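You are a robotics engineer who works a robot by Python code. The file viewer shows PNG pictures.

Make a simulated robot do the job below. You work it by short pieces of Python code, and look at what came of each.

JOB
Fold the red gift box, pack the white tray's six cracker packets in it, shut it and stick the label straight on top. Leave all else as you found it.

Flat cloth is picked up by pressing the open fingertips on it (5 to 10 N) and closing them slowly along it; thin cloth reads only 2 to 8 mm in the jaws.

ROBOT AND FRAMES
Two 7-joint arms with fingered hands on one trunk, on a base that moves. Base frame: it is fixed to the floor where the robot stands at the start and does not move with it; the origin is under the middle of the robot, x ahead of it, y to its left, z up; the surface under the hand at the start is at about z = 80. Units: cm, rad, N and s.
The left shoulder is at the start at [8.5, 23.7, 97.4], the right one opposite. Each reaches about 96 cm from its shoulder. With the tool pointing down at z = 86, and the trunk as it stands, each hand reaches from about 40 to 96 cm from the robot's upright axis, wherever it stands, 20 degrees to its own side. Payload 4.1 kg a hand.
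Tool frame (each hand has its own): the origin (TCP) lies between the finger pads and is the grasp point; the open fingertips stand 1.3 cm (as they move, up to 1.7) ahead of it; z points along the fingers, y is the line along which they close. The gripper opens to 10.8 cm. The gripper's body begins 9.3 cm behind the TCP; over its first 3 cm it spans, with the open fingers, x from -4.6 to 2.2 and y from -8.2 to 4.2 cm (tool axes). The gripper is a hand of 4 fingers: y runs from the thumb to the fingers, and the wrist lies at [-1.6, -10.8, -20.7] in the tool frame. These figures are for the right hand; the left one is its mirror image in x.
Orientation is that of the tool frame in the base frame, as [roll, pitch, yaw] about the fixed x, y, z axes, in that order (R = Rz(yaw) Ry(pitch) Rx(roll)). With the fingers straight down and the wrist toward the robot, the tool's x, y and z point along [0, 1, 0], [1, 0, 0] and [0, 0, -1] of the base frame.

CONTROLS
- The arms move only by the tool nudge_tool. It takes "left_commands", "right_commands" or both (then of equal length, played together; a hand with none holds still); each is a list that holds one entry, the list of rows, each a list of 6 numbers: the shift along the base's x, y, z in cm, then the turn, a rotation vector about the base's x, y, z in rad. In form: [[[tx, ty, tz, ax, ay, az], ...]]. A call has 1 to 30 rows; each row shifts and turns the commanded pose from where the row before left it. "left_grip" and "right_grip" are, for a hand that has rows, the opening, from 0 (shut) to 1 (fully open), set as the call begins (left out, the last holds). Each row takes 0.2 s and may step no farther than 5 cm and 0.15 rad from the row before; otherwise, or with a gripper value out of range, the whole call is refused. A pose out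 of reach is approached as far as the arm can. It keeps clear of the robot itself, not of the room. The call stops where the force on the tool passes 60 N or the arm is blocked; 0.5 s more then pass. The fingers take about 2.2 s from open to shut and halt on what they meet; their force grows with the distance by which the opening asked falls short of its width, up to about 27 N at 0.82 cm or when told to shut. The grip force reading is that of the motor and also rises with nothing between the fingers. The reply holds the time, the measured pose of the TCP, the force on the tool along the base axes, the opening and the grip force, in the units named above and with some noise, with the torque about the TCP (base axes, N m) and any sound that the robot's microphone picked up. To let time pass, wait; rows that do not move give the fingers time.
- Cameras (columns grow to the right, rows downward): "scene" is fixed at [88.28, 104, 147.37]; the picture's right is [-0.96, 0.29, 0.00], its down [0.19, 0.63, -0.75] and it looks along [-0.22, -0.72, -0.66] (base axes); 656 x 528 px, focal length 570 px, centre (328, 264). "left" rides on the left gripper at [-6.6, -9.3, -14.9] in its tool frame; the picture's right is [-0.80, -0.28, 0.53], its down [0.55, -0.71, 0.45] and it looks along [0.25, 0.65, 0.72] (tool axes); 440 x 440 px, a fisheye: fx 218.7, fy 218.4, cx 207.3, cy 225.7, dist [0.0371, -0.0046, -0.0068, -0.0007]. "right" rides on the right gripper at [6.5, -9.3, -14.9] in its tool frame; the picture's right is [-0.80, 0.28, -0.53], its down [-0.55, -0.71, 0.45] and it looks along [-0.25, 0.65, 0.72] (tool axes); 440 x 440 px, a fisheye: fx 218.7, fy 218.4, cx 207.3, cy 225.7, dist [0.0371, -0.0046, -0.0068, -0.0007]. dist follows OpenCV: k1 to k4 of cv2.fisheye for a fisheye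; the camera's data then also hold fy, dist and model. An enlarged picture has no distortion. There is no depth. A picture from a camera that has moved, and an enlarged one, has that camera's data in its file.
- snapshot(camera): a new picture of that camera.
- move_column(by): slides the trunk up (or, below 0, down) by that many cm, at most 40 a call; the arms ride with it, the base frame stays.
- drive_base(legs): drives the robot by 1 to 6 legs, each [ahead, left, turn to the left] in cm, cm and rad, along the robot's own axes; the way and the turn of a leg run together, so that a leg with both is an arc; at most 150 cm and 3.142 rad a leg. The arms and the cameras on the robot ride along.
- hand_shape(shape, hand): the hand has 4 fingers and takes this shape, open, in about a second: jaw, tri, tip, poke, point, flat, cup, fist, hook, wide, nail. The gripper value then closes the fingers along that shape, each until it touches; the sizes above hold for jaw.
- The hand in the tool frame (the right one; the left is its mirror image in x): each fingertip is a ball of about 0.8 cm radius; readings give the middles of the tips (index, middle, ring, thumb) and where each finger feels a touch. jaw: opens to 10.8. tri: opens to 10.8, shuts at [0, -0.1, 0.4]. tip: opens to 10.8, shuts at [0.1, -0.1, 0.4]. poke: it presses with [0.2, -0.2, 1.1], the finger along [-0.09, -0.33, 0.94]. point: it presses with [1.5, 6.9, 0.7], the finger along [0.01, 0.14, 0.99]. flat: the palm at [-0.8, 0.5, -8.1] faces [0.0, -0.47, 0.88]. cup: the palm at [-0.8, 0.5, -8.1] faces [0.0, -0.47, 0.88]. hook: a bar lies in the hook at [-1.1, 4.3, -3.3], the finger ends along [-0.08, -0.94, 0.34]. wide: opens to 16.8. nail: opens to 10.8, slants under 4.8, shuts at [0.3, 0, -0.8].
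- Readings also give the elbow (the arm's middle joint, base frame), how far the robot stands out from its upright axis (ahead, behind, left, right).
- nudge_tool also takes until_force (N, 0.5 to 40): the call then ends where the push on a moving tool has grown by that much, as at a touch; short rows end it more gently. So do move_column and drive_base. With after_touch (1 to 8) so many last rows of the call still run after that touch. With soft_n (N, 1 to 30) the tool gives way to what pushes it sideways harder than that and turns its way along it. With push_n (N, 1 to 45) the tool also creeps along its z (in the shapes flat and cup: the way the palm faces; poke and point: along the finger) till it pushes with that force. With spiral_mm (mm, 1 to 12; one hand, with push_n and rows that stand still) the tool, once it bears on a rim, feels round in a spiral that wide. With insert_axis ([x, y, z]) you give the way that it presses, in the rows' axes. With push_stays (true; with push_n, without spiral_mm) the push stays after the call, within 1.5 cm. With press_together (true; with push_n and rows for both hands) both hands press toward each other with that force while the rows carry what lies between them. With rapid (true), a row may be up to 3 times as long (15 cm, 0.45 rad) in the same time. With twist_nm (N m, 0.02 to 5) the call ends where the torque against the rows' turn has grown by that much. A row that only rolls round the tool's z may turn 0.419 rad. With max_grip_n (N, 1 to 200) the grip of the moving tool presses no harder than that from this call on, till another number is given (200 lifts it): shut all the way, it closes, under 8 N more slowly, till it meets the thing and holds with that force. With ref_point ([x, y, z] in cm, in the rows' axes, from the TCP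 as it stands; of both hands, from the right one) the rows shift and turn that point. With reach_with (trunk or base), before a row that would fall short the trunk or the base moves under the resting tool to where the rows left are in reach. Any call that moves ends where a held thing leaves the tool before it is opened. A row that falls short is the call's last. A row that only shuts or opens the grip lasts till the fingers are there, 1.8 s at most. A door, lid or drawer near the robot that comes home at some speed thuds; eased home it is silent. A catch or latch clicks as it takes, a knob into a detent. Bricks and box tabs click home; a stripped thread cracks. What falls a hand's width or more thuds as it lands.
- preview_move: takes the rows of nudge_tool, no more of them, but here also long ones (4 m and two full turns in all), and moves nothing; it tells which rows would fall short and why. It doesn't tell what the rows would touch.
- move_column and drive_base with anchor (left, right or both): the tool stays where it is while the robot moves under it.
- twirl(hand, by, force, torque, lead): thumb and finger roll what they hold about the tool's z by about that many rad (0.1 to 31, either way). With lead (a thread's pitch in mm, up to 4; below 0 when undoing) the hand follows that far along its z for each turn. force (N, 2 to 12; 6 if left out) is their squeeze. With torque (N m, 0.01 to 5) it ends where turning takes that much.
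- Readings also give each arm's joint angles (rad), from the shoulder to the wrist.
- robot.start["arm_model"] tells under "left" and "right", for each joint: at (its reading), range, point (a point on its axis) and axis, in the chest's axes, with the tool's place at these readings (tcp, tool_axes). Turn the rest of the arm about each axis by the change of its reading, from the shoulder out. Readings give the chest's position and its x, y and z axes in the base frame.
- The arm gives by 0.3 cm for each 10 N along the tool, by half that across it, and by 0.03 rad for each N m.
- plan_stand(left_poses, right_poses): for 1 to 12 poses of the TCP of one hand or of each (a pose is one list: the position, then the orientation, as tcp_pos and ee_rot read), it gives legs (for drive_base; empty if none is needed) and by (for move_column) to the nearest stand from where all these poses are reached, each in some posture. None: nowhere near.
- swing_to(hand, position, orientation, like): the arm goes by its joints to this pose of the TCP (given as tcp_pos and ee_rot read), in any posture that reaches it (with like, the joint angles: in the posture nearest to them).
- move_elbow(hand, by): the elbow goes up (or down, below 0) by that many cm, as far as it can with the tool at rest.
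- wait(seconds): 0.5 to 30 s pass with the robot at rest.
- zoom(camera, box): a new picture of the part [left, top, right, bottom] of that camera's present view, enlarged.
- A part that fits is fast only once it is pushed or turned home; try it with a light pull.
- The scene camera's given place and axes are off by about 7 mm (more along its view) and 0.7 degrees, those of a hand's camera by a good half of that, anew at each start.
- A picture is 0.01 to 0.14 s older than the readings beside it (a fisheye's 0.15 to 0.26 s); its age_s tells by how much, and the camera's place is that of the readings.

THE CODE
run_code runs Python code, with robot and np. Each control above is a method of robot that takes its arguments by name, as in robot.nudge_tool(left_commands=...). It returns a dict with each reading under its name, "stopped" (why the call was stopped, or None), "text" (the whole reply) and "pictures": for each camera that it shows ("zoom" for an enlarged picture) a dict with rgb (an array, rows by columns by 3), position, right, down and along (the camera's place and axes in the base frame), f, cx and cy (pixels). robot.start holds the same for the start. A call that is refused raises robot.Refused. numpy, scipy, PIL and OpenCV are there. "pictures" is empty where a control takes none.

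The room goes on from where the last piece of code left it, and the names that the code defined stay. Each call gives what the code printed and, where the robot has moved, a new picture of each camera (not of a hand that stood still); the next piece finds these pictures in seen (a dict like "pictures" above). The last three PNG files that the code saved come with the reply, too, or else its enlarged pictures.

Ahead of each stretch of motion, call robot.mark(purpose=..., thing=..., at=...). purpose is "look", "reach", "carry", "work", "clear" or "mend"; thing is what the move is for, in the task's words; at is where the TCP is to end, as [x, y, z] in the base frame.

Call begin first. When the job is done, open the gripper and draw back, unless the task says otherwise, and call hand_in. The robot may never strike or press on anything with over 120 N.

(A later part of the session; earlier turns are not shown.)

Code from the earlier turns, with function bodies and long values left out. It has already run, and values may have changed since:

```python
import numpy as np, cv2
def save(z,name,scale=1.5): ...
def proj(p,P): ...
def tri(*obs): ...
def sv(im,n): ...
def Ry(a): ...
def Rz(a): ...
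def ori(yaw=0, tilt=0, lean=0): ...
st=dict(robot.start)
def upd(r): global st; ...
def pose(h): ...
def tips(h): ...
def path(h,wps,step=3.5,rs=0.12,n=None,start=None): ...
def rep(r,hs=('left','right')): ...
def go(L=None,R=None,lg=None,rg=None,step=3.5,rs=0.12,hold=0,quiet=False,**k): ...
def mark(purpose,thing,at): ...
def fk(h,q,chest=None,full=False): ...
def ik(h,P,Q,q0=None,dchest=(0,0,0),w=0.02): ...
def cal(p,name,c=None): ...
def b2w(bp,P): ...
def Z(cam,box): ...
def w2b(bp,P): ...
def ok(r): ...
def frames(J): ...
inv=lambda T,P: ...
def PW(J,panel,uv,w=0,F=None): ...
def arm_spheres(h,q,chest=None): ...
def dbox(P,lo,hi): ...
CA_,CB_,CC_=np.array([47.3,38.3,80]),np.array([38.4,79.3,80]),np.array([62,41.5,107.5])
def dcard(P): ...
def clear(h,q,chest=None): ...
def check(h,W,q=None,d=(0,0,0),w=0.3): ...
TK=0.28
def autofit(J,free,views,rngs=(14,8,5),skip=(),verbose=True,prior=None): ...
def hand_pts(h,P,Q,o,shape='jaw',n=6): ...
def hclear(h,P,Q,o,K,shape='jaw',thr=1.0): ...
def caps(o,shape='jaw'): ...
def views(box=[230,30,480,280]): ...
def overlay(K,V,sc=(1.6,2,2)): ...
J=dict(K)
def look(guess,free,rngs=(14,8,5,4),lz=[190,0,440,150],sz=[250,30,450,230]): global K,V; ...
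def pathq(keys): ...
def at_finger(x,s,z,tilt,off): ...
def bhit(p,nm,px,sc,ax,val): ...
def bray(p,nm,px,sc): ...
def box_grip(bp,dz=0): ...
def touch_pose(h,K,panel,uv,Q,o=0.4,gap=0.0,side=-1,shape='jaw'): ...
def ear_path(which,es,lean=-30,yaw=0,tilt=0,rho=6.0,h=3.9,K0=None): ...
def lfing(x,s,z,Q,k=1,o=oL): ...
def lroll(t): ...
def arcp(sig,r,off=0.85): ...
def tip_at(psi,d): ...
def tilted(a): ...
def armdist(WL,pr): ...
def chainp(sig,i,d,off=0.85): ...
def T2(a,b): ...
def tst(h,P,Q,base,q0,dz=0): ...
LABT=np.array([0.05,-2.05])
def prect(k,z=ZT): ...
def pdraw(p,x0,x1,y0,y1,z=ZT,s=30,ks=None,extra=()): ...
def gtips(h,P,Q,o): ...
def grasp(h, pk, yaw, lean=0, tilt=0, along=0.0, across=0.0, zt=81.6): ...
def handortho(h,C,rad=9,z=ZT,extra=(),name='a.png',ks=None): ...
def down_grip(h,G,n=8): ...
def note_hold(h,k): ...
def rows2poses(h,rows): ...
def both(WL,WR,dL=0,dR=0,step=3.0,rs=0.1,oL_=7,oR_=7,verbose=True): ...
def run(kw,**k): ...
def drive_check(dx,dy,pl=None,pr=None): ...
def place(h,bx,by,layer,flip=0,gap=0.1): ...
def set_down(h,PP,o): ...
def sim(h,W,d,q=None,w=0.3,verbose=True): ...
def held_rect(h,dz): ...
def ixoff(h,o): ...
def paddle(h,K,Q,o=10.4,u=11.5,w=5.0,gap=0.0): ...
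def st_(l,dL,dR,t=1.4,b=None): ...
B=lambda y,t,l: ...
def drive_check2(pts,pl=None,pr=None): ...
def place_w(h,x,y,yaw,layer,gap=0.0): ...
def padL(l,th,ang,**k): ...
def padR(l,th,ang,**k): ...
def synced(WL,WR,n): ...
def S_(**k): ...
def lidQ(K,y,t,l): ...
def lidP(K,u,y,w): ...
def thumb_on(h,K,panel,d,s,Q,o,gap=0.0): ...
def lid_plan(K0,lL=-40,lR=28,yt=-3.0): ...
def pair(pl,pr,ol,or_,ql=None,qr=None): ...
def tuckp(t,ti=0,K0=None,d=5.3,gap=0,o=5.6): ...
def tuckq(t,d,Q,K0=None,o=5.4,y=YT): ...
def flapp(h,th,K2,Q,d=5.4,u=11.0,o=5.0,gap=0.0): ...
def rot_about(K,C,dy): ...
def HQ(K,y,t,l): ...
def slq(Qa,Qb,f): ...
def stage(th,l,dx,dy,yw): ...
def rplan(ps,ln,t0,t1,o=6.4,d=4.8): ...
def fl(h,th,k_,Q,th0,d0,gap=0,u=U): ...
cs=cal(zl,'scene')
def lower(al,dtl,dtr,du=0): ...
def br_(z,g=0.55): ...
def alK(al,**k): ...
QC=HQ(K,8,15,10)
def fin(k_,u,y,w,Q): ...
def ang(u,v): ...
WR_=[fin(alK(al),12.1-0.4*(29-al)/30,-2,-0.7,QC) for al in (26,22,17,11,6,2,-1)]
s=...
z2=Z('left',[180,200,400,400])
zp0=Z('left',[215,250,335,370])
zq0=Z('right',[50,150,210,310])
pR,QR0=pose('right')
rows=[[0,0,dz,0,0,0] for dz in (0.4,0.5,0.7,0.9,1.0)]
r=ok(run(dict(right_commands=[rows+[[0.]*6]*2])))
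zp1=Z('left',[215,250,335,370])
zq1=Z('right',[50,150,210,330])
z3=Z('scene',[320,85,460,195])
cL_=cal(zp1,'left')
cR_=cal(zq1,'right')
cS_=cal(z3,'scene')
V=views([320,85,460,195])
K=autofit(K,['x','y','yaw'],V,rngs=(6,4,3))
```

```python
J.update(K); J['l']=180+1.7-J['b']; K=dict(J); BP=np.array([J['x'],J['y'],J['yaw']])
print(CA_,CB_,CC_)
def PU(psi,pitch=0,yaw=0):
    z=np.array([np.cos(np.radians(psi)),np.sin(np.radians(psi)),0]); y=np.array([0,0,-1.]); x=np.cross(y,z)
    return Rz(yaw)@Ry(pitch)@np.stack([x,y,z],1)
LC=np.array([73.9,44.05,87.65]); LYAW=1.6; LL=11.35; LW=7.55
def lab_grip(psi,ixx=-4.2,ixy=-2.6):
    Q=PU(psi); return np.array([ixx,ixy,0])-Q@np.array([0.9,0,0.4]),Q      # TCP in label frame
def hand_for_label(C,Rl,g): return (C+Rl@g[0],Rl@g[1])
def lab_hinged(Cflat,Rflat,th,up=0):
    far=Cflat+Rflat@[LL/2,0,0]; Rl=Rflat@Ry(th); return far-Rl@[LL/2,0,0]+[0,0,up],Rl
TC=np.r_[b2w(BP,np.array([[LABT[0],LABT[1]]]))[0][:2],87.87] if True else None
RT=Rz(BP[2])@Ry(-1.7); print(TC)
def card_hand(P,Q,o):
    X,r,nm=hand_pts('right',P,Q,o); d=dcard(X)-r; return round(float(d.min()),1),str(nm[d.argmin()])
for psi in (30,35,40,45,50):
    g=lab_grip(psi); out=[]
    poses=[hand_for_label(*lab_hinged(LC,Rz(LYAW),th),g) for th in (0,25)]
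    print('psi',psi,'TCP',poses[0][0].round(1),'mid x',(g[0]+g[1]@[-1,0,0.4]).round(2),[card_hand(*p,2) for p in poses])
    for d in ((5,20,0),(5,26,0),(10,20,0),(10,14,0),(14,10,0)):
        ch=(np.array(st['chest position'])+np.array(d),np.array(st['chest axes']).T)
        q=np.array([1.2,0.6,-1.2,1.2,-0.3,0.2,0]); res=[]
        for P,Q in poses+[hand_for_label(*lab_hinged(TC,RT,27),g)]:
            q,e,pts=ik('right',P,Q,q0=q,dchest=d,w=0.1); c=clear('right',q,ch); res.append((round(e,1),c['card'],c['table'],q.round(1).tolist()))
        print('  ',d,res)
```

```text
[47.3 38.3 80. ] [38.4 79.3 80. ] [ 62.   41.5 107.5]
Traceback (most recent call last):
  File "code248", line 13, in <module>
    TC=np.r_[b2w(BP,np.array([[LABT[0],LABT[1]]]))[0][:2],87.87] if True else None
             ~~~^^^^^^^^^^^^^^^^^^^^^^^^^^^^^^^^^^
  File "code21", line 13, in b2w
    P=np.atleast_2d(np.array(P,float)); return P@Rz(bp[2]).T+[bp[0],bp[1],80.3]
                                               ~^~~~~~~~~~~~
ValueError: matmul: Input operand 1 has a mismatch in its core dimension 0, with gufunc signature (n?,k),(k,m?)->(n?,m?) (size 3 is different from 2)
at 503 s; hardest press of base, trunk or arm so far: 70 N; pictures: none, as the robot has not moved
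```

```python
TC=np.r_[b2w(BP,[LABT[0],LABT[1],0])[0][:2],87.87]
RT=Rz(BP[2])@Ry(-1.7); print(TC)
def card_hand(P,Q,o):
    X,r,nm=hand_pts('right',P,Q,o); d=dcard(X)-r; return round(float(d.min()),1),str(nm[d.argmin()])
for psi in (30,35,40,45,50):
    g=lab_grip(psi); out=[]
    poses=[hand_for_label(*lab_hinged(LC,Rz(LYAW),th),g) for th in (0,25)]
    print('psi',psi,'TCP',poses[0][0].round(1),'mid x',(g[0]+g[1]@[-1,0,0.4]).round(2),[card_hand(*p,2) for p in poses])
    for d in ((5,20,0),(5,26,0),(10,20,0),(10,14,0),(14,10,0)):
        ch=(np.array(st['chest position'])+np.array(d),np.array(st['chest axes']).T)
        q=np.array([1.2,0.6,-1.2,1.2,-0.3,0.2,0]); res=[]
        for P,Q in poses+[hand_for_label(*lab_hinged(TC,RT,27),g)]:
            q,e,pts=ik('right',P,Q,q0=q,dchest=d,w=0.1); c=clear('right',q,ch); res.append((round(float(e),1),c['card'],c['table'],q.round(1).tolist()))
        print('  ',d,res)
```

```text
[43.43 -4.54 87.87]
psi 30 TCP [69.  41.9 87.6] mid x [-5.15 -0.95  0.  ] [(1.1, 'wr'), (1.6, 'pa2')]
   (5, 20, 0) [(0.0, 0.4, 3.1, [1.8, -0.1, -2.5, 1.0, 0.3, -0.3, -0.5]), (0.0, 1.0, 11.7, [1.8, -0.1, -2.5, 0.6, 0.0, 0.6, -0.1]), (0.0, 50.8, 12.2, [2.0, 1.5, -2.5, 2.2, -1.5, 0.2, 0.4])]
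   (5, 26, 0) [(0.0, 0.4, 3.1, [1.8, 0.1, -2.5, 1.2, 0.1, -0.3, -0.5]), (0.0, 1.0, 11.7, [1.9, 0.1, -2.5, 0.9, 0.1, 0.4, -0.2]), (0.0, 50.8, 12.2, [2.0, 1.7, -2.5, 2.2, -1.2, 0.3, -0.1])]
   (10, 20, 0) [(0.0, 0.4, 3.1, [1.9, -0.0, -2.4, 1.3, 0.3, -0.5, -0.6]), (0.0, 1.0, 11.7, [1.8, 0.2, -1.8, 1.2, 1.5, -0.6, -2.0]), (6.2, 52.7, 12.5, [2.1, 1.6, -2.5, 2.5, 1.9, -0.4, -3.0])]
   (10, 14, 0) [(0.0, 0.4, 3.1, [1.9, -0.2, -2.4, 1.1, 0.5, -0.4, -0.8]), (0.0, 1.0, 11.7, [1.7, -0.0, -1.7, 0.9, 1.5, -0.7, -2.2]), (7.5, 52.6, 13.3, [2.2, 1.3, -2.5, 2.5, 2.1, -0.2, -3.0])]
   (14, 10, 0) [(0.0, 0.4, 3.1, [1.8, -0.2, -2.2, 1.1, 0.6, -0.6, -1.1]), (0.0, 1.0, 11.7, [1.7, -0.1, -1.6, 1.0, 1.4, -0.8, -2.0]), (9.7, 48.9, 15.4, [2.3, 0.9, -2.5, 2.5, 2.5, -0.1, -3.0])]
psi 35 TCP [68.9 41.8 87.6] mid x [-5.29 -1.04  0.  ] [(2.4, 'wr'), (2.6, 'pa2')]
   (5, 20, 0) [(0.0, 1.7, 3.1, [1.8, -0.0, -2.5, 1.0, -0.1, -0.2, -0.3]), (0.0, 2.0, 11.5, [1.8, -0.0, -2.5, 0.7, 0.1, 0.6, -0.3]), (0.0, 51.5, 12.0, [2.0, 1.5, -2.5, 2.2, -1.2, 0.2, -0.1])]
   (5, 26, 0) [(0.0, 1.7, 3.1, [1.8, 0.1, -2.4, 1.2, -0.1, -0.3, -0.4]), (0.0, 2.0, 11.5, [1.9, 0.2, -2.4, 0.9, 0.1, 0.4, -0.3]), (0.0, 51.5, 12.0, [1.9, 1.7, -2.5, 2.1, -0.9, 0.4, -0.5])]
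   (10, 20, 0) [(0.0, 1.7, 3.1, [1.9, 0.0, -2.4, 1.2, 0.1, -0.4, -0.5]), (0.0, 2.0, 11.5, [2.0, 0.0, -2.5, 1.1, 0.3, 0.3, -0.4]), (0.0, 51.5, 12.0, [2.0, 1.6, -2.5, 2.3, -1.5, 0.3, 0.2])]
   (10, 14, 0) [(0.0, 1.7, 3.1, [1.9, -0.2, -2.5, 1.0, 0.2, -0.3, -0.5]), (0.0, 2.0, 11.5, [1.9, -0.1, -2.5, 0.7, 0.1, 0.5, -0.1]), (0.0, 51.5, 12.0, [1.8, 1.5, -2.1, 2.4, -1.9, 0.4, 0.8])]
   (14, 10, 0) [(0.0, 1.7, 3.1, [1.9, -0.2, -2.5, 1.1, 0.4, -0.4, -0.6]), (0.0, 2.0, 11.5, [2.0, -0.2, -2.5, 0.8, 0.1, 0.4, -0.1]), (1.9, 51.7, 12.3, [1.7, 1.4, -1.9, 2.5, -1.9, 0.5, 0.9])]
psi 40 TCP [68.9 41.7 87.6] mid x [-5.42 -1.14  0.  ] [(3.7, 'wr'), (3.6, 'pa2')]
   (5, 20, 0) [(0.0, 3.0, 3.1, [1.7, 0.0, -2.4, 0.9, -0.4, -0.1, -0.2]), (0.0, 3.1, 11.4, [1.7, 0.0, -2.3, 0.6, -0.1, 0.6, -0.3]), (0.0, 52.0, 11.8, [1.9, 1.6, -2.5, 2.2, -0.8, 0.2, -0.5])]
   (5, 26, 0) [(0.0, 3.0, 3.2, [1.4, 0.3, -1.5, 1.0, -2.0, 0.4, 0.6]), (0.0, 3.1, 11.4, [1.4, 0.2, -1.2, 0.7, -1.5, 0.9, 0.0]), (0.0, 52.0, 11.8, [0.9, 1.8, -1.3, 2.1, -1.0, 0.6, -0.5])]
   (10, 20, 0) [(0.0, 3.0, 3.1, [1.8, 0.1, -2.4, 1.2, -0.1, -0.3, -0.4]), (0.0, 3.1, 11.4, [1.9, 0.1, -2.4, 1.0, 0.1, 0.3, -0.4]), (0.0, 52.0, 11.8, [1.9, 1.7, -2.5, 2.3, -1.1, 0.3, -0.3])]
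   (10, 14, 0) [(0.0, 3.0, 3.1, [1.9, -0.1, -2.5, 1.0, -0.0, -0.2, -0.3]), (0.0, 3.1, 11.4, [1.9, -0.1, -2.4, 0.8, 0.1, 0.5, -0.3]), (0.0, 52.0, 11.8, [2.0, 1.4, -2.5, 2.3, -1.6, 0.2, 0.5])]
   (14, 10, 0) [(0.0, 3.0, 3.1, [1.9, -0.2, -2.5, 1.1, 0.2, -0.3, -0.4]), (0.0, 3.1, 11.4, [2.0, -0.1, -2.5, 0.9, 0.3, 0.4, -0.3]), (1.0, 52.2, 11.9, [1.7, 1.5, -2.0, 2.5, -1.9, 0.4, 0.8])]
psi 45 TCP [68.8 41.7 87.6] mid x [-5.54 -1.26  0.  ] [(4.9, 'pa2'), (4.5, 'pa2')]
   (5, 20, 0) [(0.0, 4.3, 3.1, [1.6, 0.1, -2.2, 0.8, -0.7, 0.0, -0.2]), (0.0, 4.2, 11.2, [1.6, 0.1, -2.0, 0.5, -0.4, 0.7, -0.3]), (0.0, 52.6, 11.6, [1.6, 1.6, -2.1, 2.1, -0.9, 0.4, -0.6])]
   (5, 26, 0) [(0.0, 4.3, 3.1, [1.6, 0.3, -2.2, 1.0, -0.6, -0.0, -0.3]), (0.0, 4.2, 11.2, [1.7, 0.3, -2.0, 0.8, -0.4, 0.6, -0.4]), (0.0, 52.6, 11.6, [1.5, 1.8, -2.1, 2.1, -0.7, 0.5, -0.9])]
   (10, 20, 0) [(0.0, 4.3, 3.1, [1.8, 0.1, -2.3, 1.2, -0.3, -0.2, -0.4]), (0.0, 4.2, 11.2, [1.8, 0.2, -2.2, 1.0, -0.1, 0.4, -0.4]), (0.0, 52.6, 11.6, [1.9, 1.7, -2.5, 2.3, -0.9, 0.3, -0.7])]
   (10, 14, 0) [(0.0, 4.3, 3.1, [1.8, -0.0, -2.4, 0.9, -0.3, -0.1, -0.2]), (0.0, 4.2, 11.2, [1.8, -0.0, -2.2, 0.7, -0.1, 0.5, -0.3]), (0.0, 52.6, 11.6, [1.9, 1.5, -2.5, 2.3, -1.1, 0.1, -0.3])]
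   (14, 10, 0) [(0.0, 4.3, 3.2, [1.6, -0.0, -1.6, 0.9, -2.1, 0.5, 0.8]), (0.0, 4.2, 11.2, [1.5, -0.1, -1.2, 0.6, -1.6, 0.9, 0.1]), (0.0, 52.6, 11.6, [1.0, 1.5, -1.3, 2.5, -1.7, 0.6, 0.5])]
psi 50 TCP [68.8 41.6 87.6] mid x [-5.66 -1.38  0.  ] [(6.1, 'pa2'), (5.3, 'pa2')]
   (5, 20, 0) [(0.0, 5.4, 3.1, [1.5, 0.2, -1.9, 0.8, -0.8, 0.2, -0.4]), (0.0, 5.3, 10.9, [1.6, 0.0, -1.8, 0.4, -0.5, 0.8, -0.5]), (0.0, 53.0, 11.4, [1.3, 1.7, -1.8, 2.1, -0.8, 0.5, -0.7])]
   (5, 26, 0) [(0.0, 5.4, 3.1, [1.5, 0.3, -1.9, 1.0, -0.9, 0.1, -0.4]), (0.0, 5.3, 10.9, [1.6, 0.3, -1.8, 0.7, -0.6, 0.7, -0.4]), (0.0, 53.0, 11.4, [1.3, 1.8, -1.9, 2.0, -0.6, 0.6, -1.0])]
   (10, 20, 0) [(0.0, 5.4, 3.2, [1.5, 0.2, -1.7, 1.0, -1.8, 0.3, 0.5]), (0.0, 5.3, 10.9, [1.4, 0.2, -1.3, 0.8, -1.3, 0.8, -0.1]), (0.0, 53.0, 11.4, [0.9, 1.8, -1.4, 2.2, -0.9, 0.5, -0.6])]
   (10, 14, 0) [(0.0, 5.4, 3.1, [1.7, 0.0, -2.2, 0.9, -0.6, -0.0, -0.2]), (0.0, 5.3, 10.9, [1.7, 0.0, -2.0, 0.6, -0.3, 0.6, -0.3]), (0.0, 53.0, 11.4, [1.7, 1.6, -2.3, 2.3, -0.9, 0.3, -0.5])]
   (14, 10, 0) [(0.0, 5.4, 3.2, [1.7, -0.0, -1.8, 0.8, -1.8, 0.3, 0.7]), (0.0, 5.3, 10.9, [1.5, -0.0, -1.4, 0.6, -1.2, 0.8, -0.0]), (0.0, 53.0, 11.4, [1.2, 1.6, -1.5, 2.4, -1.6, 0.5, 0.2])]
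at 503 s; hardest press of base, trunk or arm so far: 70 N; pictures: none, as the robot has not moved
```

```python
PSI=55; DRV=np.array([9.,21.,0])
Qg=PU(PSI); G_=(np.array([-4.6,-1.8,0])-Qg@np.array([0.1,-0.1,0.4]),Qg)
ch2=(np.array(st['chest position'])+DRV,np.array(st['chest axes']).T)
PICK=hand_for_label(LC,Rz(LYAW),G_); PEEL=hand_for_label(*lab_hinged(LC,Rz(LYAW),22),G_); PLACE=hand_for_label(*lab_hinged(TC,RT,28),G_)
TRAV=(PICK[0]-PICK[1][:,2]*13+[0,0,11],PICK[1])
q=np.array([1.6,0.3,-1.9,1.3,-0.7,0.1,-0.2])
qT=check('right',[TRAV],q=q,d=DRV,w=0.1)
check('right',[(PICK[0]-PICK[1][:,2]*5,PICK[1]),PICK,PEEL,(PEEL[0]+[-4,-10,7],PEEL[1]),(np.array([52,10,100.]),PEEL[1]),PLACE],q=qT,d=DRV,w=0.3)
print([card_hand(*p,2) for p in (PICK,PEEL)])
# roll path (pre-drive)
pR,QR0=pose('right'); q0=np.array(st['right_joint angles'])
T0=(TRAV[0]-DRV,TRAV[1]); P1=(pR+[1,0.5,5],QR0); q1,_,_=ik('right',*P1,q0=q0,w=0.3); q2,e,_=ik('right',*T0,q0=qT,w=0.3); print(q1.round(2),q2.round(2),e)
WRr=[P1]
for f in np.linspace(0,1,9)[1:]:
    P,Q=fk('right',q1+(q2-q1)*f); Pl=P1[0]+(T0[0]-P1[0])*f+[0,0,2.5*np.sin(np.pi*f)]; WRr.append((Pl,Q)); print(f,P.round(0),Pl.round(0),hclear('right',Pl,Q,5,K,thr=6))
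WRr[-1]=T0
check('right',WRr)
pL,QL0=pose('left'); QLp=ori(-35,12,-10); LP=(np.array([30,25,97.]),QLp)
check('left',[((pL+LP[0])/2+[0,0,2],slq(QL0,QLp,.5)),LP])
print(drive_check(DRV[0],DRV[1],LP,None))
```

```text
[61.89 30.99 98.55] err 0.0 [ 1.66  0.67 -1.68  1.57 -1.83  0.33  0.54] elb [ 40. -14. 123.] wr [ 49.  15. 109.] {'tubes': 36.8, 'table': 14.1, 'card': 13.4}
[66.3  37.67 87.55] err 0.0 [ 1.47  0.38 -1.68  1.17 -1.67  0.24  0.22] elb [ 41.  -6. 112.] wr [54. 21. 98.] {'tubes': 37.0, 'table': 3.0, 'card': 8.3}
[69.05 41.84 87.55] err 0.0 [ 1.38  0.25 -1.53  0.93 -1.48  0.33 -0.12] elb [ 41.  -2. 108.] wr [56. 25. 98.] {'tubes': 39.0, 'table': 3.1, 'card': 6.3}
[69.78 41.86 91.52] err 0.0 [ 1.41  0.19 -1.33  0.72 -1.16  0.78 -0.3 ] elb [ 41.   0. 109.] wr [ 62.  26. 106.] {'tubes': 41.7, 'table': 9.6, 'card': 6.2}
[65.78 31.86 98.52] err 0.0 [ 1.44  0.56 -1.34  1.22 -1.22  0.78 -0.07] elb [ 41. -13. 115.] wr [ 58.  16. 113.] {'tubes': 32.6, 'table': 16.6, 'card': 13.0}
[ 52.  10. 100.] err 0.0 [ 1.25  1.23 -1.28  1.92 -1.2   0.73 -0.09] elb [ 27. -35. 118.] wr [ 44.  -6. 115.] {'tubes': 22.8, 'table': 18.1, 'card': 35.9}
[39.67 -6.78 92.64] err 0.0 [ 0.82  1.72 -1.31  2.13 -0.81  0.64 -0.8 ] elb [  9. -42. 121.] wr [ 33. -23. 108.] {'tubes': 15.1, 'table': 11.2, 'card': 53.1}
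[(7.1, 'pa2'), (6.3, 'pa2')]
[ 1.9   0.82 -1.74  2.31 -2.43  1.17 -1.08] [ 1.66  0.67 -1.68  1.57 -1.83  0.33  0.54] 7.18998093163672e-05
0.125 [37. -2. 95.] [38. -2. 97.] {}
0.25 [38.  1. 95.] [40. -1. 98.] {}
0.375 [39.  3. 95.] [42.  1. 99.] {}
0.5 [41.  6. 95.] [ 45.   3. 100.] {}
0.625 [44.  7. 96.] [ 47.   5. 100.] {}
0.75 [46.  9. 97.] [ 49.   6. 100.] {'l': ('ri1', 5.1)}
0.875 [50. 10. 98.] [51.  8. 99.] {'b': ('mi1', 4.8), 'l': ('ri1', 4.1)}
1.0 [53. 10. 99.] [53. 10. 99.] {'b': ('ix1', 3.5), 'l': ('ix1', 3.5), 'dL': ('ri1', 3.9), 'eBL': ('ri1', 4.3), 'sL': ('ri1', 4.0), 'iL': ('ri1', 4.0)}
[36.18 -4.16 95.87] err 0.0 [ 1.9   0.82 -1.74  2.31 -2.43  1.17 -1.08] elb [ 27. -38. 133.] wr [ 22. -12. 113.] {'tubes': 34.5, 'table': 22.0, 'card': 48.5}
[38.27 -2.39 97.16] err 0.0 [ 1.85  0.87 -1.67  2.18 -2.28  1.05 -1.  ] elb [ 27. -40. 131.] wr [ 25. -11. 115.] {'tubes': 33.2, 'table': 22.6, 'card': 47.8}
[40.36 -0.62 98.31] err 0.0 [ 1.79  0.89 -1.6   2.07 -2.15  0.96 -0.91] elb [ 27. -41. 129.] wr [ 29. -11. 116.] {'tubes': 31.5, 'table': 22.6, 'card': 47.1}
[42.45  1.15 99.18] err 0.0 [ 1.72  0.88 -1.54  1.96 -2.03  0.89 -0.78] elb [ 27. -42. 127.] wr [ 31. -11. 116.] {'tubes': 29.5, 'table': 21.9, 'card': 46.2}
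[44.54  2.92 99.71] err 0.0 [ 1.64  0.86 -1.48  1.87 -1.95  0.84 -0.62] elb [ 28. -42. 125.] wr [ 34. -10. 116.] {'tubes': 27.2, 'table': 20.6, 'card': 44.9}
[46.63  4.68 99.85] err 0.0 [ 1.57  0.83 -1.42  1.79 -1.89  0.79 -0.43] elb [ 29. -42. 122.] wr [ 36. -10. 115.] {'tubes': 24.8, 'table': 19.0, 'card': 43.2}
[48.71  6.45 99.65] err 0.0 [ 1.49  0.78 -1.37  1.72 -1.87  0.74 -0.2 ] elb [ 29. -41. 119.] wr [ 38.  -9. 113.] {'tubes': 21.9, 'table': 17.2, 'card': 40.9}
[50.8   8.22 99.17] err 0.0 [ 1.41  0.72 -1.3   1.65 -1.88  0.7   0.04] elb [ 30. -40. 116.] wr [ 39.  -8. 111.] {'tubes': 18.8, 'table': 15.5, 'card': 38.1}
[52.89  9.99 98.55] err 0.0 [ 1.33  0.65 -1.23  1.58 -1.92  0.65  0.31] elb [ 30. -38. 112.] wr [ 40.  -6. 109.] {'tubes': 16.0, 'table': 14.1, 'card': 34.9}
[36.89 18.27 97.48] err 0.0 [ 1.15  1.63 -1.44  2.43  0.82 -0.32  1.19] elb [  6.  57. 122.] wr [ 28.  33. 113.] {'tubes': 66.6, 'table': 22.8, 'card': 23.1}
[30. 25. 97.] err 1.6 [ 1.93  1.87 -2.52  2.46  0.17 -0.1   1.41] elb [ -3.  58. 127.] wr [ 21.  38. 113.] {'tubes': 71.9, 'table': 22.2, 'card': 25.5}
[8.2, 20.2]
at 503 s; hardest press of base, trunk or arm so far: 70 N; pictures: none, as the robot has not moved
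```

```python
def armgap(ql,qr,ch,pl,pr):
    XL,rl=arm_spheres('left',ql,ch); X2,r2,_=hand_pts('left',*pl,4); XL=np.r_[XL,X2]; rl=np.r_[rl,r2]
    XR,rr=arm_spheres('right',qr,ch); X2,r2,_=hand_pts('right',*pr,3); XR=np.r_[XR,X2]; rr=np.r_[rr,r2]
    return round(float((np.linalg.norm(XL[:,None]-XR[None],axis=2)-rl[:,None]-rr[None]).min()),1)
qP,_,_=ik('right',*PICK,q0=qT,dchest=DRV,w=0.3); qP0,_,_=ik('right',*TRAV,q0=qT,dchest=DRV,w=0.3)
for P,Q in [([35,24,99],ori(-35,8,-20)),([33,27,99],ori(-40,8,-20)),([34,22,100],ori(-45,5,-20)),([32,26,98],ori(-45,5,-25))]:
    P=np.array(P,float); ql,e,pts=ik('left',P,Q,w=0.3); print(P,round(e,1),ql.round(2),pts[3].round(0),armgap(ql,qP,ch2,(P+DRV,Q),PICK),armgap(ql,qP0,ch2,(P+DRV,Q),TRAV),drive_check(DRV[0],DRV[1],(P,Q),None))
# left pin pose after the drive
PKT=np.array([-0.2,-0.2,1.1])
for Q in (ori(-45,15,-10),ori(-45,25,-15),ori(-60,25,-10)):
    Xp=TC+RT@[4.3,0,1.0]; check('left',[(Xp-Q@PKT,Q)],q=ql,d=DRV); qq,_,_=ik('left',Xp-Q@PKT,Q,q0=ql,dchest=DRV,w=0.3)
    qr,_,_=ik('right',*PLACE,q0=np.array([0.82,1.72,-1.31,2.13,-0.81,0.64,-0.8]),dchest=DRV,w=0.3); print(armgap(qq,qr,ch2,(Xp-Q@PKT,Q),PLACE),(Q@[0.09,-0.33,0.94]).round(2))
```

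```text
[35. 24. 99.] 0.0 [ 1.07  1.74 -1.13  2.38  1.79 -0.49  0.31] [  2.  58. 124.] 11.5 14.7 [5.0, 20.2]
[33. 27. 99.] 0.0 [ 1.    1.81 -1.04  2.32  2.14 -0.56 -0.08] [ -1.  58. 125.] 14.6 17.8 [6.1, 20.2]
[ 34.  22. 100.] 0.0 [ 1.    1.65 -0.93  2.32  1.98 -0.7   0.13] [  4.  58. 122.] 9.8 13.4 [6.7, 20.2]
[32. 26. 98.] 0.0 [ 0.84  1.72 -0.84  2.24  2.25 -0.72 -0.16] [  1.  58. 123.] 13.6 16.6 [6.5, 20.2]
[47.92 -4.02 90.06] err 0.0 [ 0.98  0.21 -1.1   1.89  0.44 -1.16  0.95] elb [35. 42. 95.] wr [ 41.  11. 107.] {'tubes': 41.9, 'table': 7.2, 'card': 9.1}
5.3 [-0.11  0.   -0.99]
[47.86 -3.84 90.  ] err 0.0 [ 0.75  0.16 -0.98  1.92  0.31 -1.02  0.76] elb [30. 42. 88.] wr [ 40.  14. 103.] {'tubes': 43.6, 'table': 0.4, 'card': 10.7}
6.2 [-0.04 -0.18 -0.98]
[47.9  -3.93 90.03] err 0.0 [ 0.85  0.24 -1.    1.89  0.59 -0.9   0.54] elb [33. 44. 91.] wr [ 43.  15. 104.] {'tubes': 42.9, 'table': 3.6, 'card': 9.3}
6.6 [-0.02 -0.12 -0.99]
at 503 s; hardest press of base, trunk or arm so far: 70 N; pictures: none, as the robot has not moved
```

```python
LP=(np.array([34,22,100.]),ori(-45,5,-20))
mark('reach','label',T0[0])
r=upd(robot.hand_shape(shape='tip',hand='right')); print(r['right_fingertips'],r['right_opening'])
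r=upd(robot.hand_shape(shape='poke',hand='left')); print(r['left_fingertips'],r['left_opening'])
pL,QL0=pose('left')
b=path('right',WRr,step=3.0,rs=0.135); a=path('left',[(pL+[-2,3,3.5],slq(QL0,LP[1],0.25)),LP],n=10); a=a+[[0.]*6]*(len(b)-len(a))
kw=dict(left_commands=[a],right_commands=[b]); print(len(b))
ql=qr=None; gaps=[]
for pl,pr in zip(rows2poses('left',a),rows2poses('right',b)):
    ql,_,_=ik('left',*pl,q0=ql,w=0.3); qr,_,_=ik('right',*pr,q0=qr,w=0.3); gaps.append(armgap(ql,qr,None,pl,pr))
print(gaps); print(robot.preview_move(**kw)['text'][:80])
```

```text
[[0.06, 6.01, 0.39], [-1.01, -0.4, -4.99], [-2.73, -0.88, -5.52], [-0.73, -6.11, 0.22]] 10.39
[[-0.28, 0.49, 0.56], [0.98, -0.43, -4.56], [2.77, -0.86, -5.49], [-0.56, -0.05, -3.95]] 0.0
21
[13.1, 13.5, 13.3, 13.2, 13.4, 14.0, 14.1, 14.2, 14.2, 14.4, 13.8, 13.3, 13.0, 12.8, 12.8, 13.0, 13.2, 13.4, 13.7, 13.6, 13.4]
every row is in reach
left fingertips at the last pose, as now bent (base frame)
at 506 s; hardest press of base, trunk or arm so far: 70 N; pictures: scene, right, left
```

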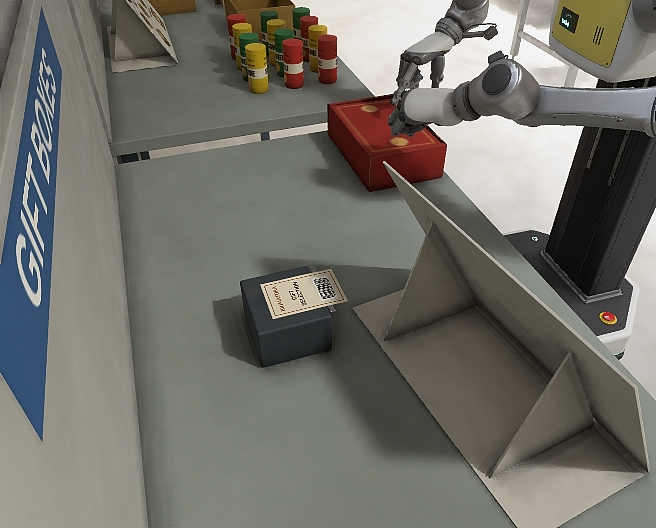

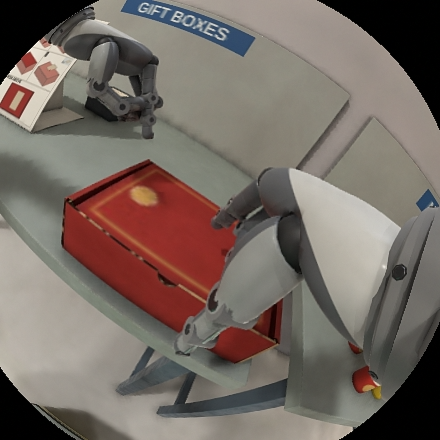

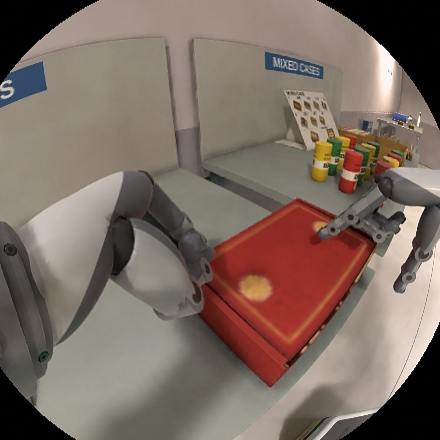

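```python
mark('reach','label',T0[0])
r=ok(run(kw,right_grip=2.6/10.8))
print(st['right_joint angles'],st['right_elbow'],st['left_joint angles'],st['left_elbow'],st['right_fingertips'])
print(drive_check(DRV[0],DRV[1]), hclear('right',*pose('right'),2.6,K,thr=6))
```

```text
t 510.6 stopped: None
  left p [34.09, 21.98, 100.0] rot [3.046, 0.345, 0.753] F [0.4, -0.2, -1.1] T [0.01, -0.01, -0.01] open 0.0 ff 0.0
  right p [52.8, 9.98, 98.55] rot [-1.572, 0.007, -0.584] F [0.5, 0.1, -0.1] T [0.05, -0.01, 0.01] open 2.48 ff 0.0
  | left joints allow a turn about the tool's z of: [3.316, 0.0]
  | right joints allow a turn about the tool's z of: [3.491, -0.873]
  | hardest press of base, trunk or arm so far: 70 N
  | stops so far: 1
[1.339, 0.658, -1.236, 1.599, -1.934, 0.644, 0.332] [30.47, -38.53, 112.55] [1.724, 1.684, -1.758, 2.328, 2.115, -0.527, -0.012] [4.83, 55.51, 129.44] [[-0.04, 2.05, 0.35], [-0.88, -0.43, -5.09], [-2.65, -0.71, -6.0], [-0.13, -2.25, 0.22]]
[6.6, 4.7] {'b': ('ix1', 3.9), 'l': ('ix1', 3.9), 'dL': ('ri1', 4.3), 'eBL': ('ri1', 4.6), 'sL': ('ri1', 4.3), 'iL': ('ri1', 4.4)}
at 511 s; hardest press of base, trunk or arm so far: 70 N; pictures: scene, right, left
```

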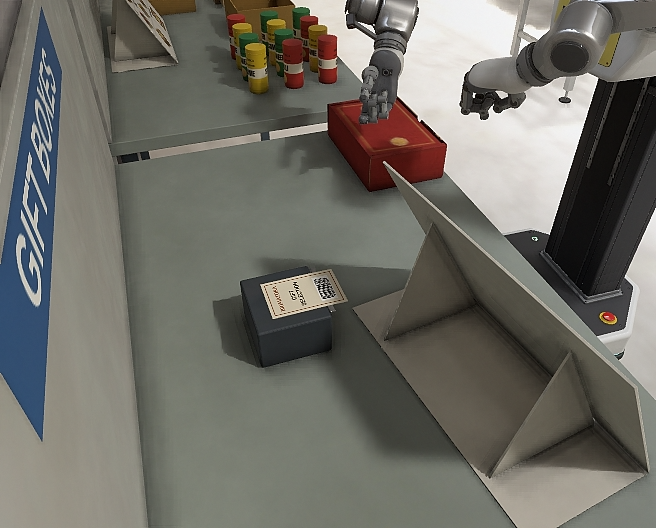

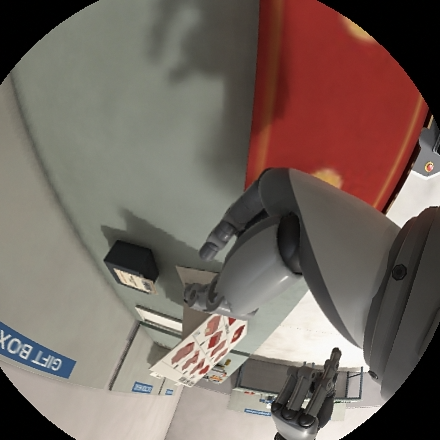

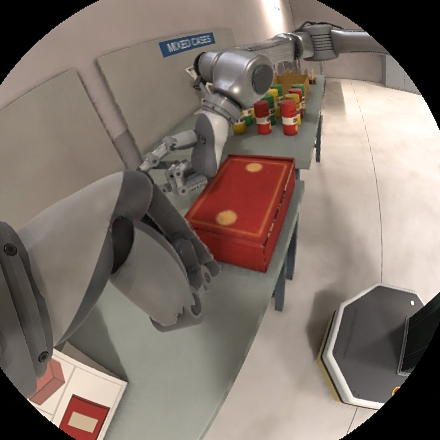

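```python
za=Z('right',[95,230,175,310]); zb=Z('right',[130,280,270,420]); zc=Z('scene',[340,140,460,340])
save(za,'a.png',2); save(zb,'b.png',2); save(zc,'c.png',1.6)
```

```text
at 511 s; hardest press of base, trunk or arm so far: 70 N; pictures: a.png, b.png, c.png
```

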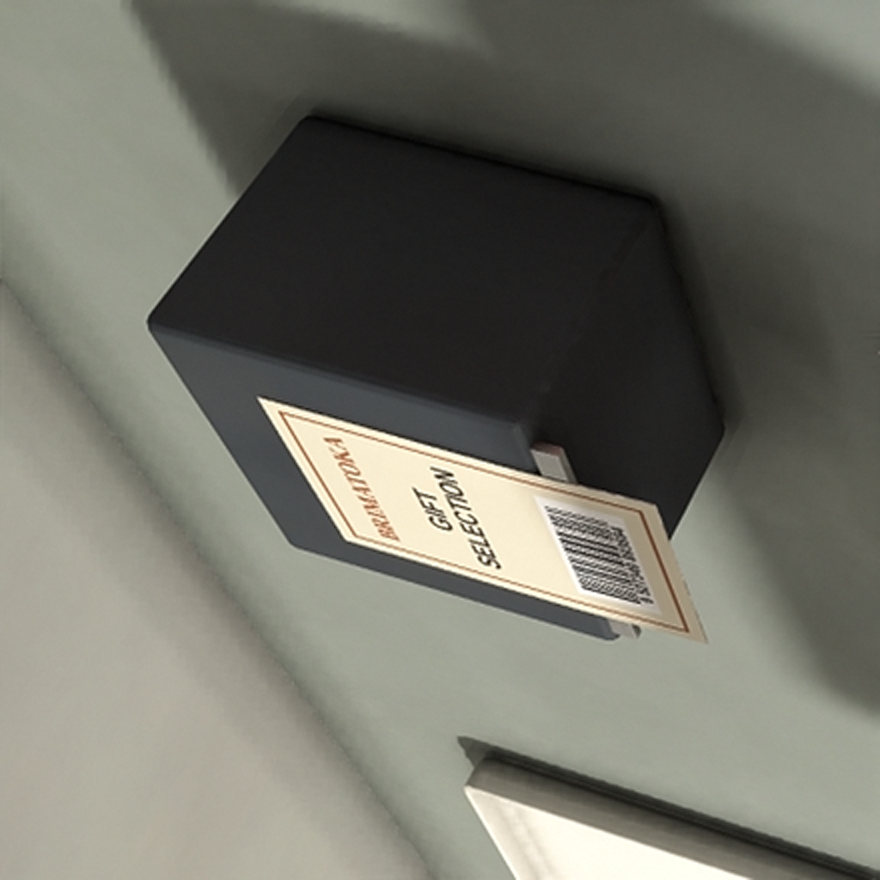

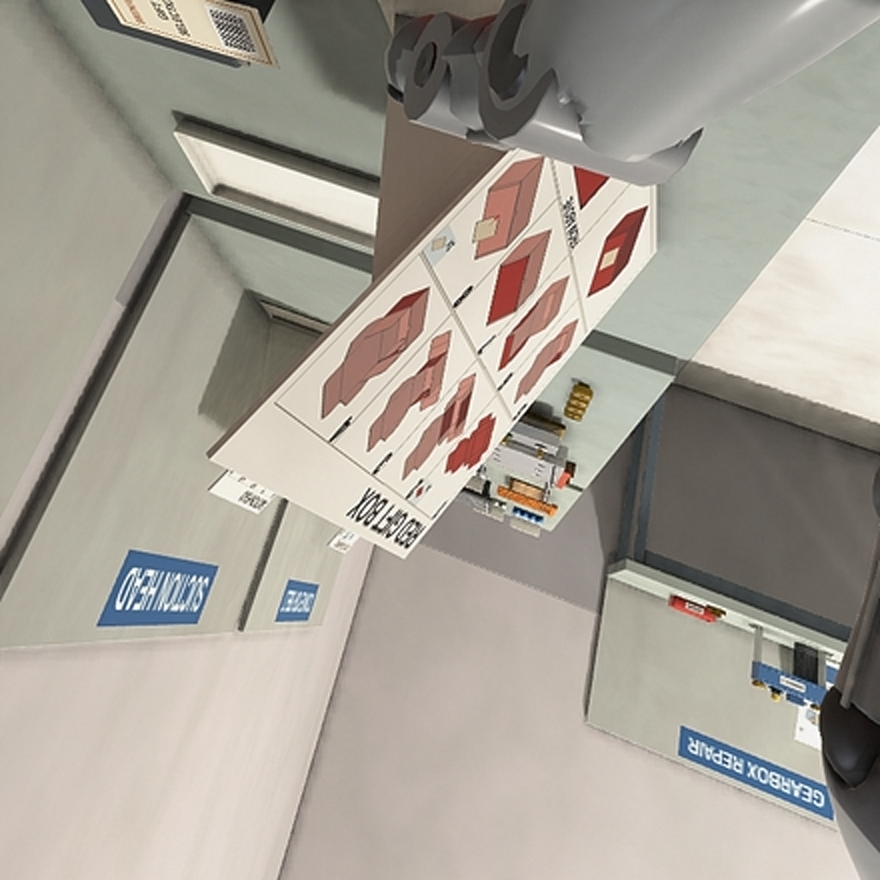

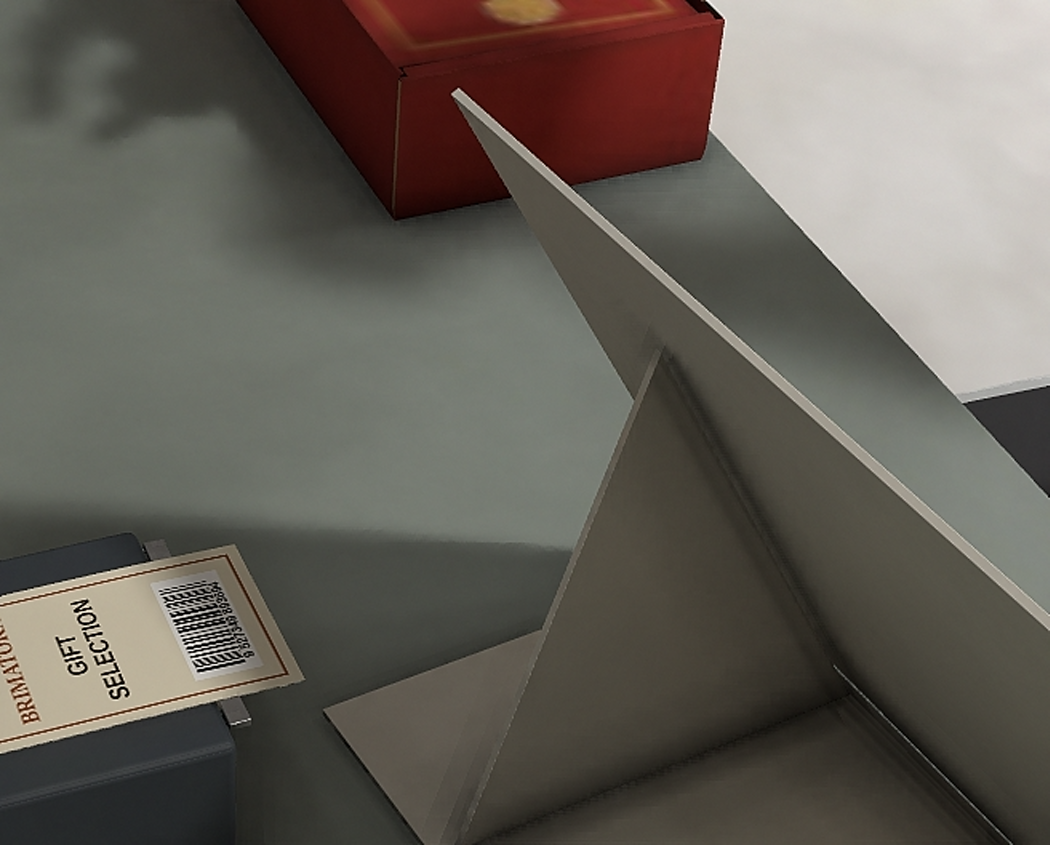

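```python
ca=cal(za,'right'); cb=cal(zb,'right'); cc=cal(zc,'scene')
CS=[(257,234),(341,465),(849,346),(736,128)]; CR=[(257,397),(344,540),(708,643),(656,504)]
LCN=[]
for (u,v),(u2,v2) in zip(CS,CR):
    X,e=tri((cs,u/1.6,v/1.6),(ca,u2/2,v2/2)); LCN.append(X); print(X.round(2),e)
LCN=np.array(LCN); print(LCN.mean(0),np.linalg.norm(LCN-np.roll(LCN,-1,0),axis=1))
print('bar',tri((cs,622/1.6,120/1.6),(ca,561/2,453/2)))
print('card top',tri((cc,459/1.6,88/1.6),(cb,211/2,460/2)))
mark('reach','label',TRAV[0])
r=upd(robot.drive_base(legs=[[8.8,21.1,0.0]])); rep(r); print(st['robot x, y, heading'])
```

```text
[79.79 40.47 87.72] [0.08, 0.08]
[79.58 48.1  87.84] [0.12, 0.12]
[68.19 47.86 87.81] [0.06, 0.06]
[68.39 40.17 87.7 ] [0.04, 0.04]
[73.99 44.15 87.77] [ 7.63 11.4   7.69 11.4 ]
bar (array([70.81, 39.02, 87.6 ]), [0.03, 0.03])
card top (array([ 61.51,  42.09, 106.96]), [0.05, 0.05])
t 512.7 stopped: None
  left p [43.11, 43.19, 99.83] rot [3.046, 0.347, 0.753] F [0.2, -0.6, -0.8] T [-0.01, 0.02, -0.02] open 0.0 ff 0.1
  right p [61.76, 31.18, 98.36] rot [-1.573, 0.004, -0.583] F [0.3, 0.2, 0.4] T [0.02, -0.01, -0.01] open 2.48 ff 0.1
  | hardest press of base, trunk or arm so far: 70 N
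  | stops so far: 1
[-6.08, 18.86, -0.003]
at 513 s; hardest press of base, trunk or arm so far: 70 N; pictures: scene, right, left
```

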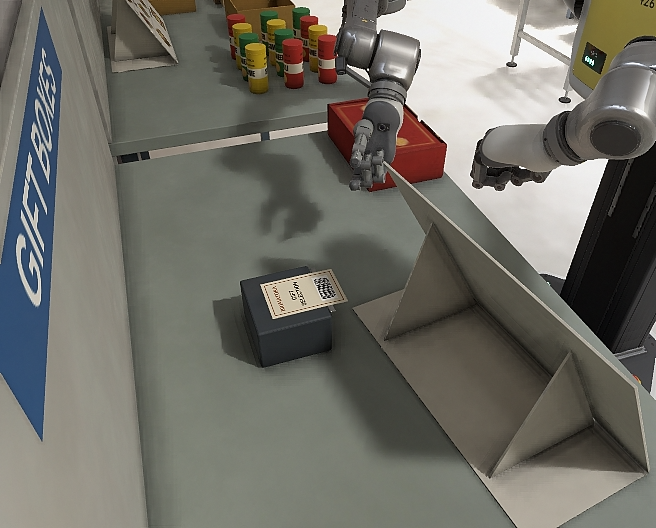

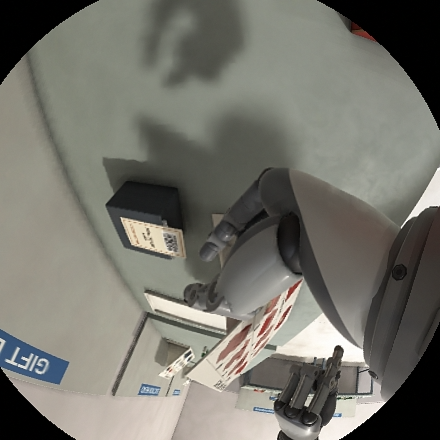

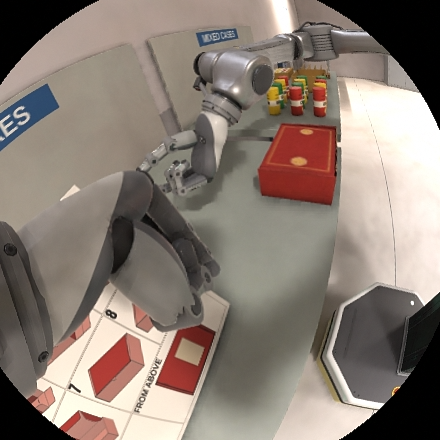

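```python
LC=np.array([73.99,44.15,87.75]); LYAW=1.4; LL=11.4; LW=7.6
def dgift(X): return dbox(w2b(BP,X),[-8.8,-13.7,0],[8.8,13.7,8.0])
def chk2(h,W,q=None):
    q=np.array(st[h+'_joint angles']) if q is None else q
    for P,Q in W:
        q,e,pts=ik(h,np.array(P,float),Q,q0=q,w=0.3); X,r=arm_spheres(h,q)
        print(np.round(P,1),'err %.1f'%e,q.round(2),'elb',pts[3].round(0),'gift',(dgift(X)-r).min().round(1),clear(h,q))
    return q
PICK=hand_for_label(LC,Rz(LYAW),G_); PEEL=hand_for_label(*lab_hinged(LC,Rz(LYAW),22),G_)
PRE=(PICK[0]-PICK[1][:,2]*5.0+[0,0,0.3],PICK[1]); MID=(PICK[0]-PICK[1][:,2]*8.5+[0,0,3.0],PICK[1])
print(st['right_elbow']); chk2('right',[MID,PRE,PICK,PEEL])
za=Z('right',[100,175,200,275]); 
corn=lambda C,Rl: np.array([C+Rl@[sx*LL/2,sy*LW/2,0] for sx,sy in ((1,-1),(1,1),(-1,1),(-1,-1))])
def drawlab(p,C,Rl,name,sc=2):
    im=cv2.resize(p['rgb'],None,fx=sc,fy=sc); uv=(proj(p,corn(C,Rl))+0.5)*sc-0.5
    cv2.polylines(im,[np.round(uv*16).astype(np.int32)],True,(0,255,255),1,cv2.LINE_AA,4); sv(im,name)
drawlab(cal(za,'right'),LC,Rz(LYAW),'a.png')
```

```text
[39.35, -17.19, 112.2]
[64.4 34.9 90.6] err 0.0 [ 1.27  0.49 -1.29  1.35 -1.96  0.53  0.23] elb [ 40. -12. 108.] gift 9.7 {'tubes': 29.7, 'table': 6.2, 'card': 9.8}
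[66.4 37.8 88. ] err 0.0 [ 1.25  0.37 -1.3   1.17 -1.88  0.48  0.1 ] elb [ 40.  -8. 106.] gift 7.1 {'tubes': 32.5, 'table': 3.5, 'card': 8.2}
[69.1 42.  87.6] err 0.0 [ 1.25  0.22 -1.25  0.93 -1.75  0.48 -0.13] elb [ 39.  -2. 104.] gift 5.8 {'tubes': 37.4, 'table': 3.2, 'card': 6.3}
[69.9 42.  91.6] err 0.0 [ 1.33  0.15 -1.08  0.7  -1.44  0.88 -0.27] elb [ 40.   1. 107.] gift 9.4 {'tubes': 41.5, 'table': 9.7, 'card': 6.1}
at 513 s; hardest press of base, trunk or arm so far: 70 N; pictures: a.png
```

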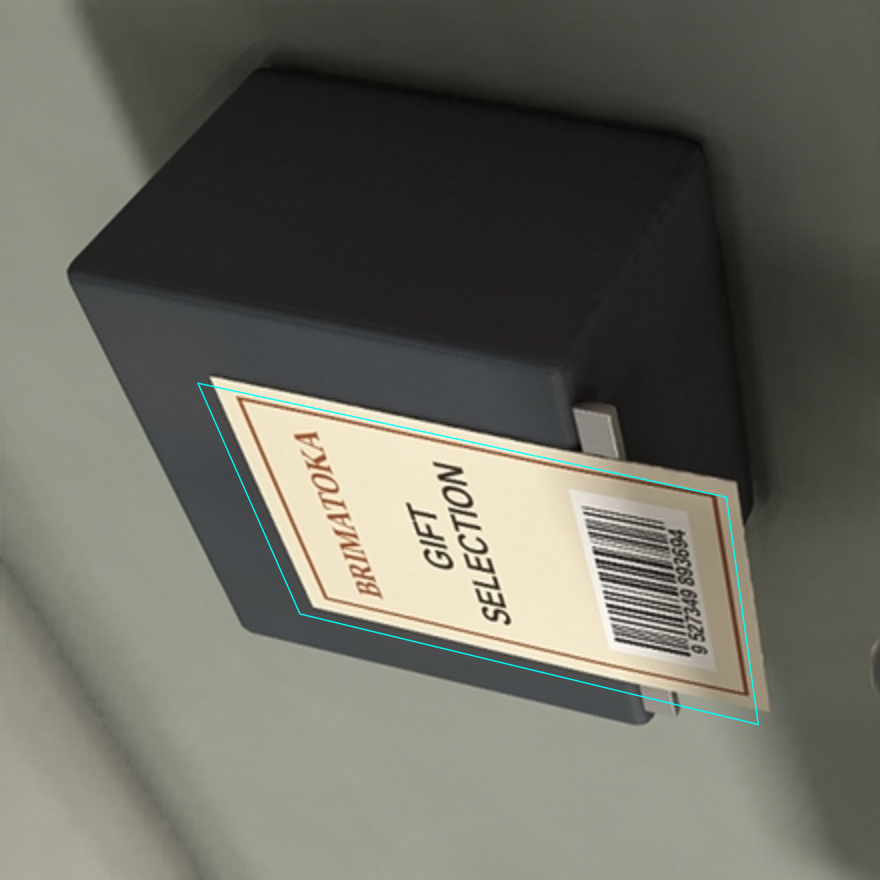

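```python
mark('reach','label',PICK[0])
r=ok(go(R=[MID,PRE],step=3.0,hold=1)); print(st['right_elbow'],st['right_joint angles'])
za=Z('right',[90,160,250,320]); drawlab(cal(za,'right'),LC,Rz(LYAW),'a.png')
zs_=Z('scene',[290,215,400,325]); cs2=cal(zs_,'scene'); im=cv2.resize(zs_['rgb'],None,fx=1.6,fy=1.6)
for X in tips('right'):
    uv=(proj(cs2,np.array([X]))[0]+0.5)*1.6-0.5; cv2.circle(im,(int(uv[0]),int(uv[1])),int(0.8*cs2['f']*1.6/np.linalg.norm(X-cs2['position'])),(0,255,255),1)
sv(im,'b.png'); print(tips('right'))
```

```text
t 515.0 stopped: None
  right p [66.36, 37.63, 88.22] rot [-1.571, -0.002, -0.586] F [0.8, 0.0, 0.5] T [0.0, 0.0, -0.01] open 2.48 ff 0.1
  | right joints allow a turn about the tool's z of: [3.142, -0.698]
  | hardest press of base, trunk or arm so far: 70 N
  | stops so far: 1
[39.73, -8.49, 105.6] [1.255, 0.384, -1.293, 1.201, -1.913, 0.492, 0.126]
[[66.52 37.94 86.17]
 [62.81 33.88 88.65]
 [60.83 34.1  88.93]
 [66.37 37.89 90.47]]
at 515 s; hardest press of base, trunk or arm so far: 70 N; pictures: scene, right, a.png, b.png
```

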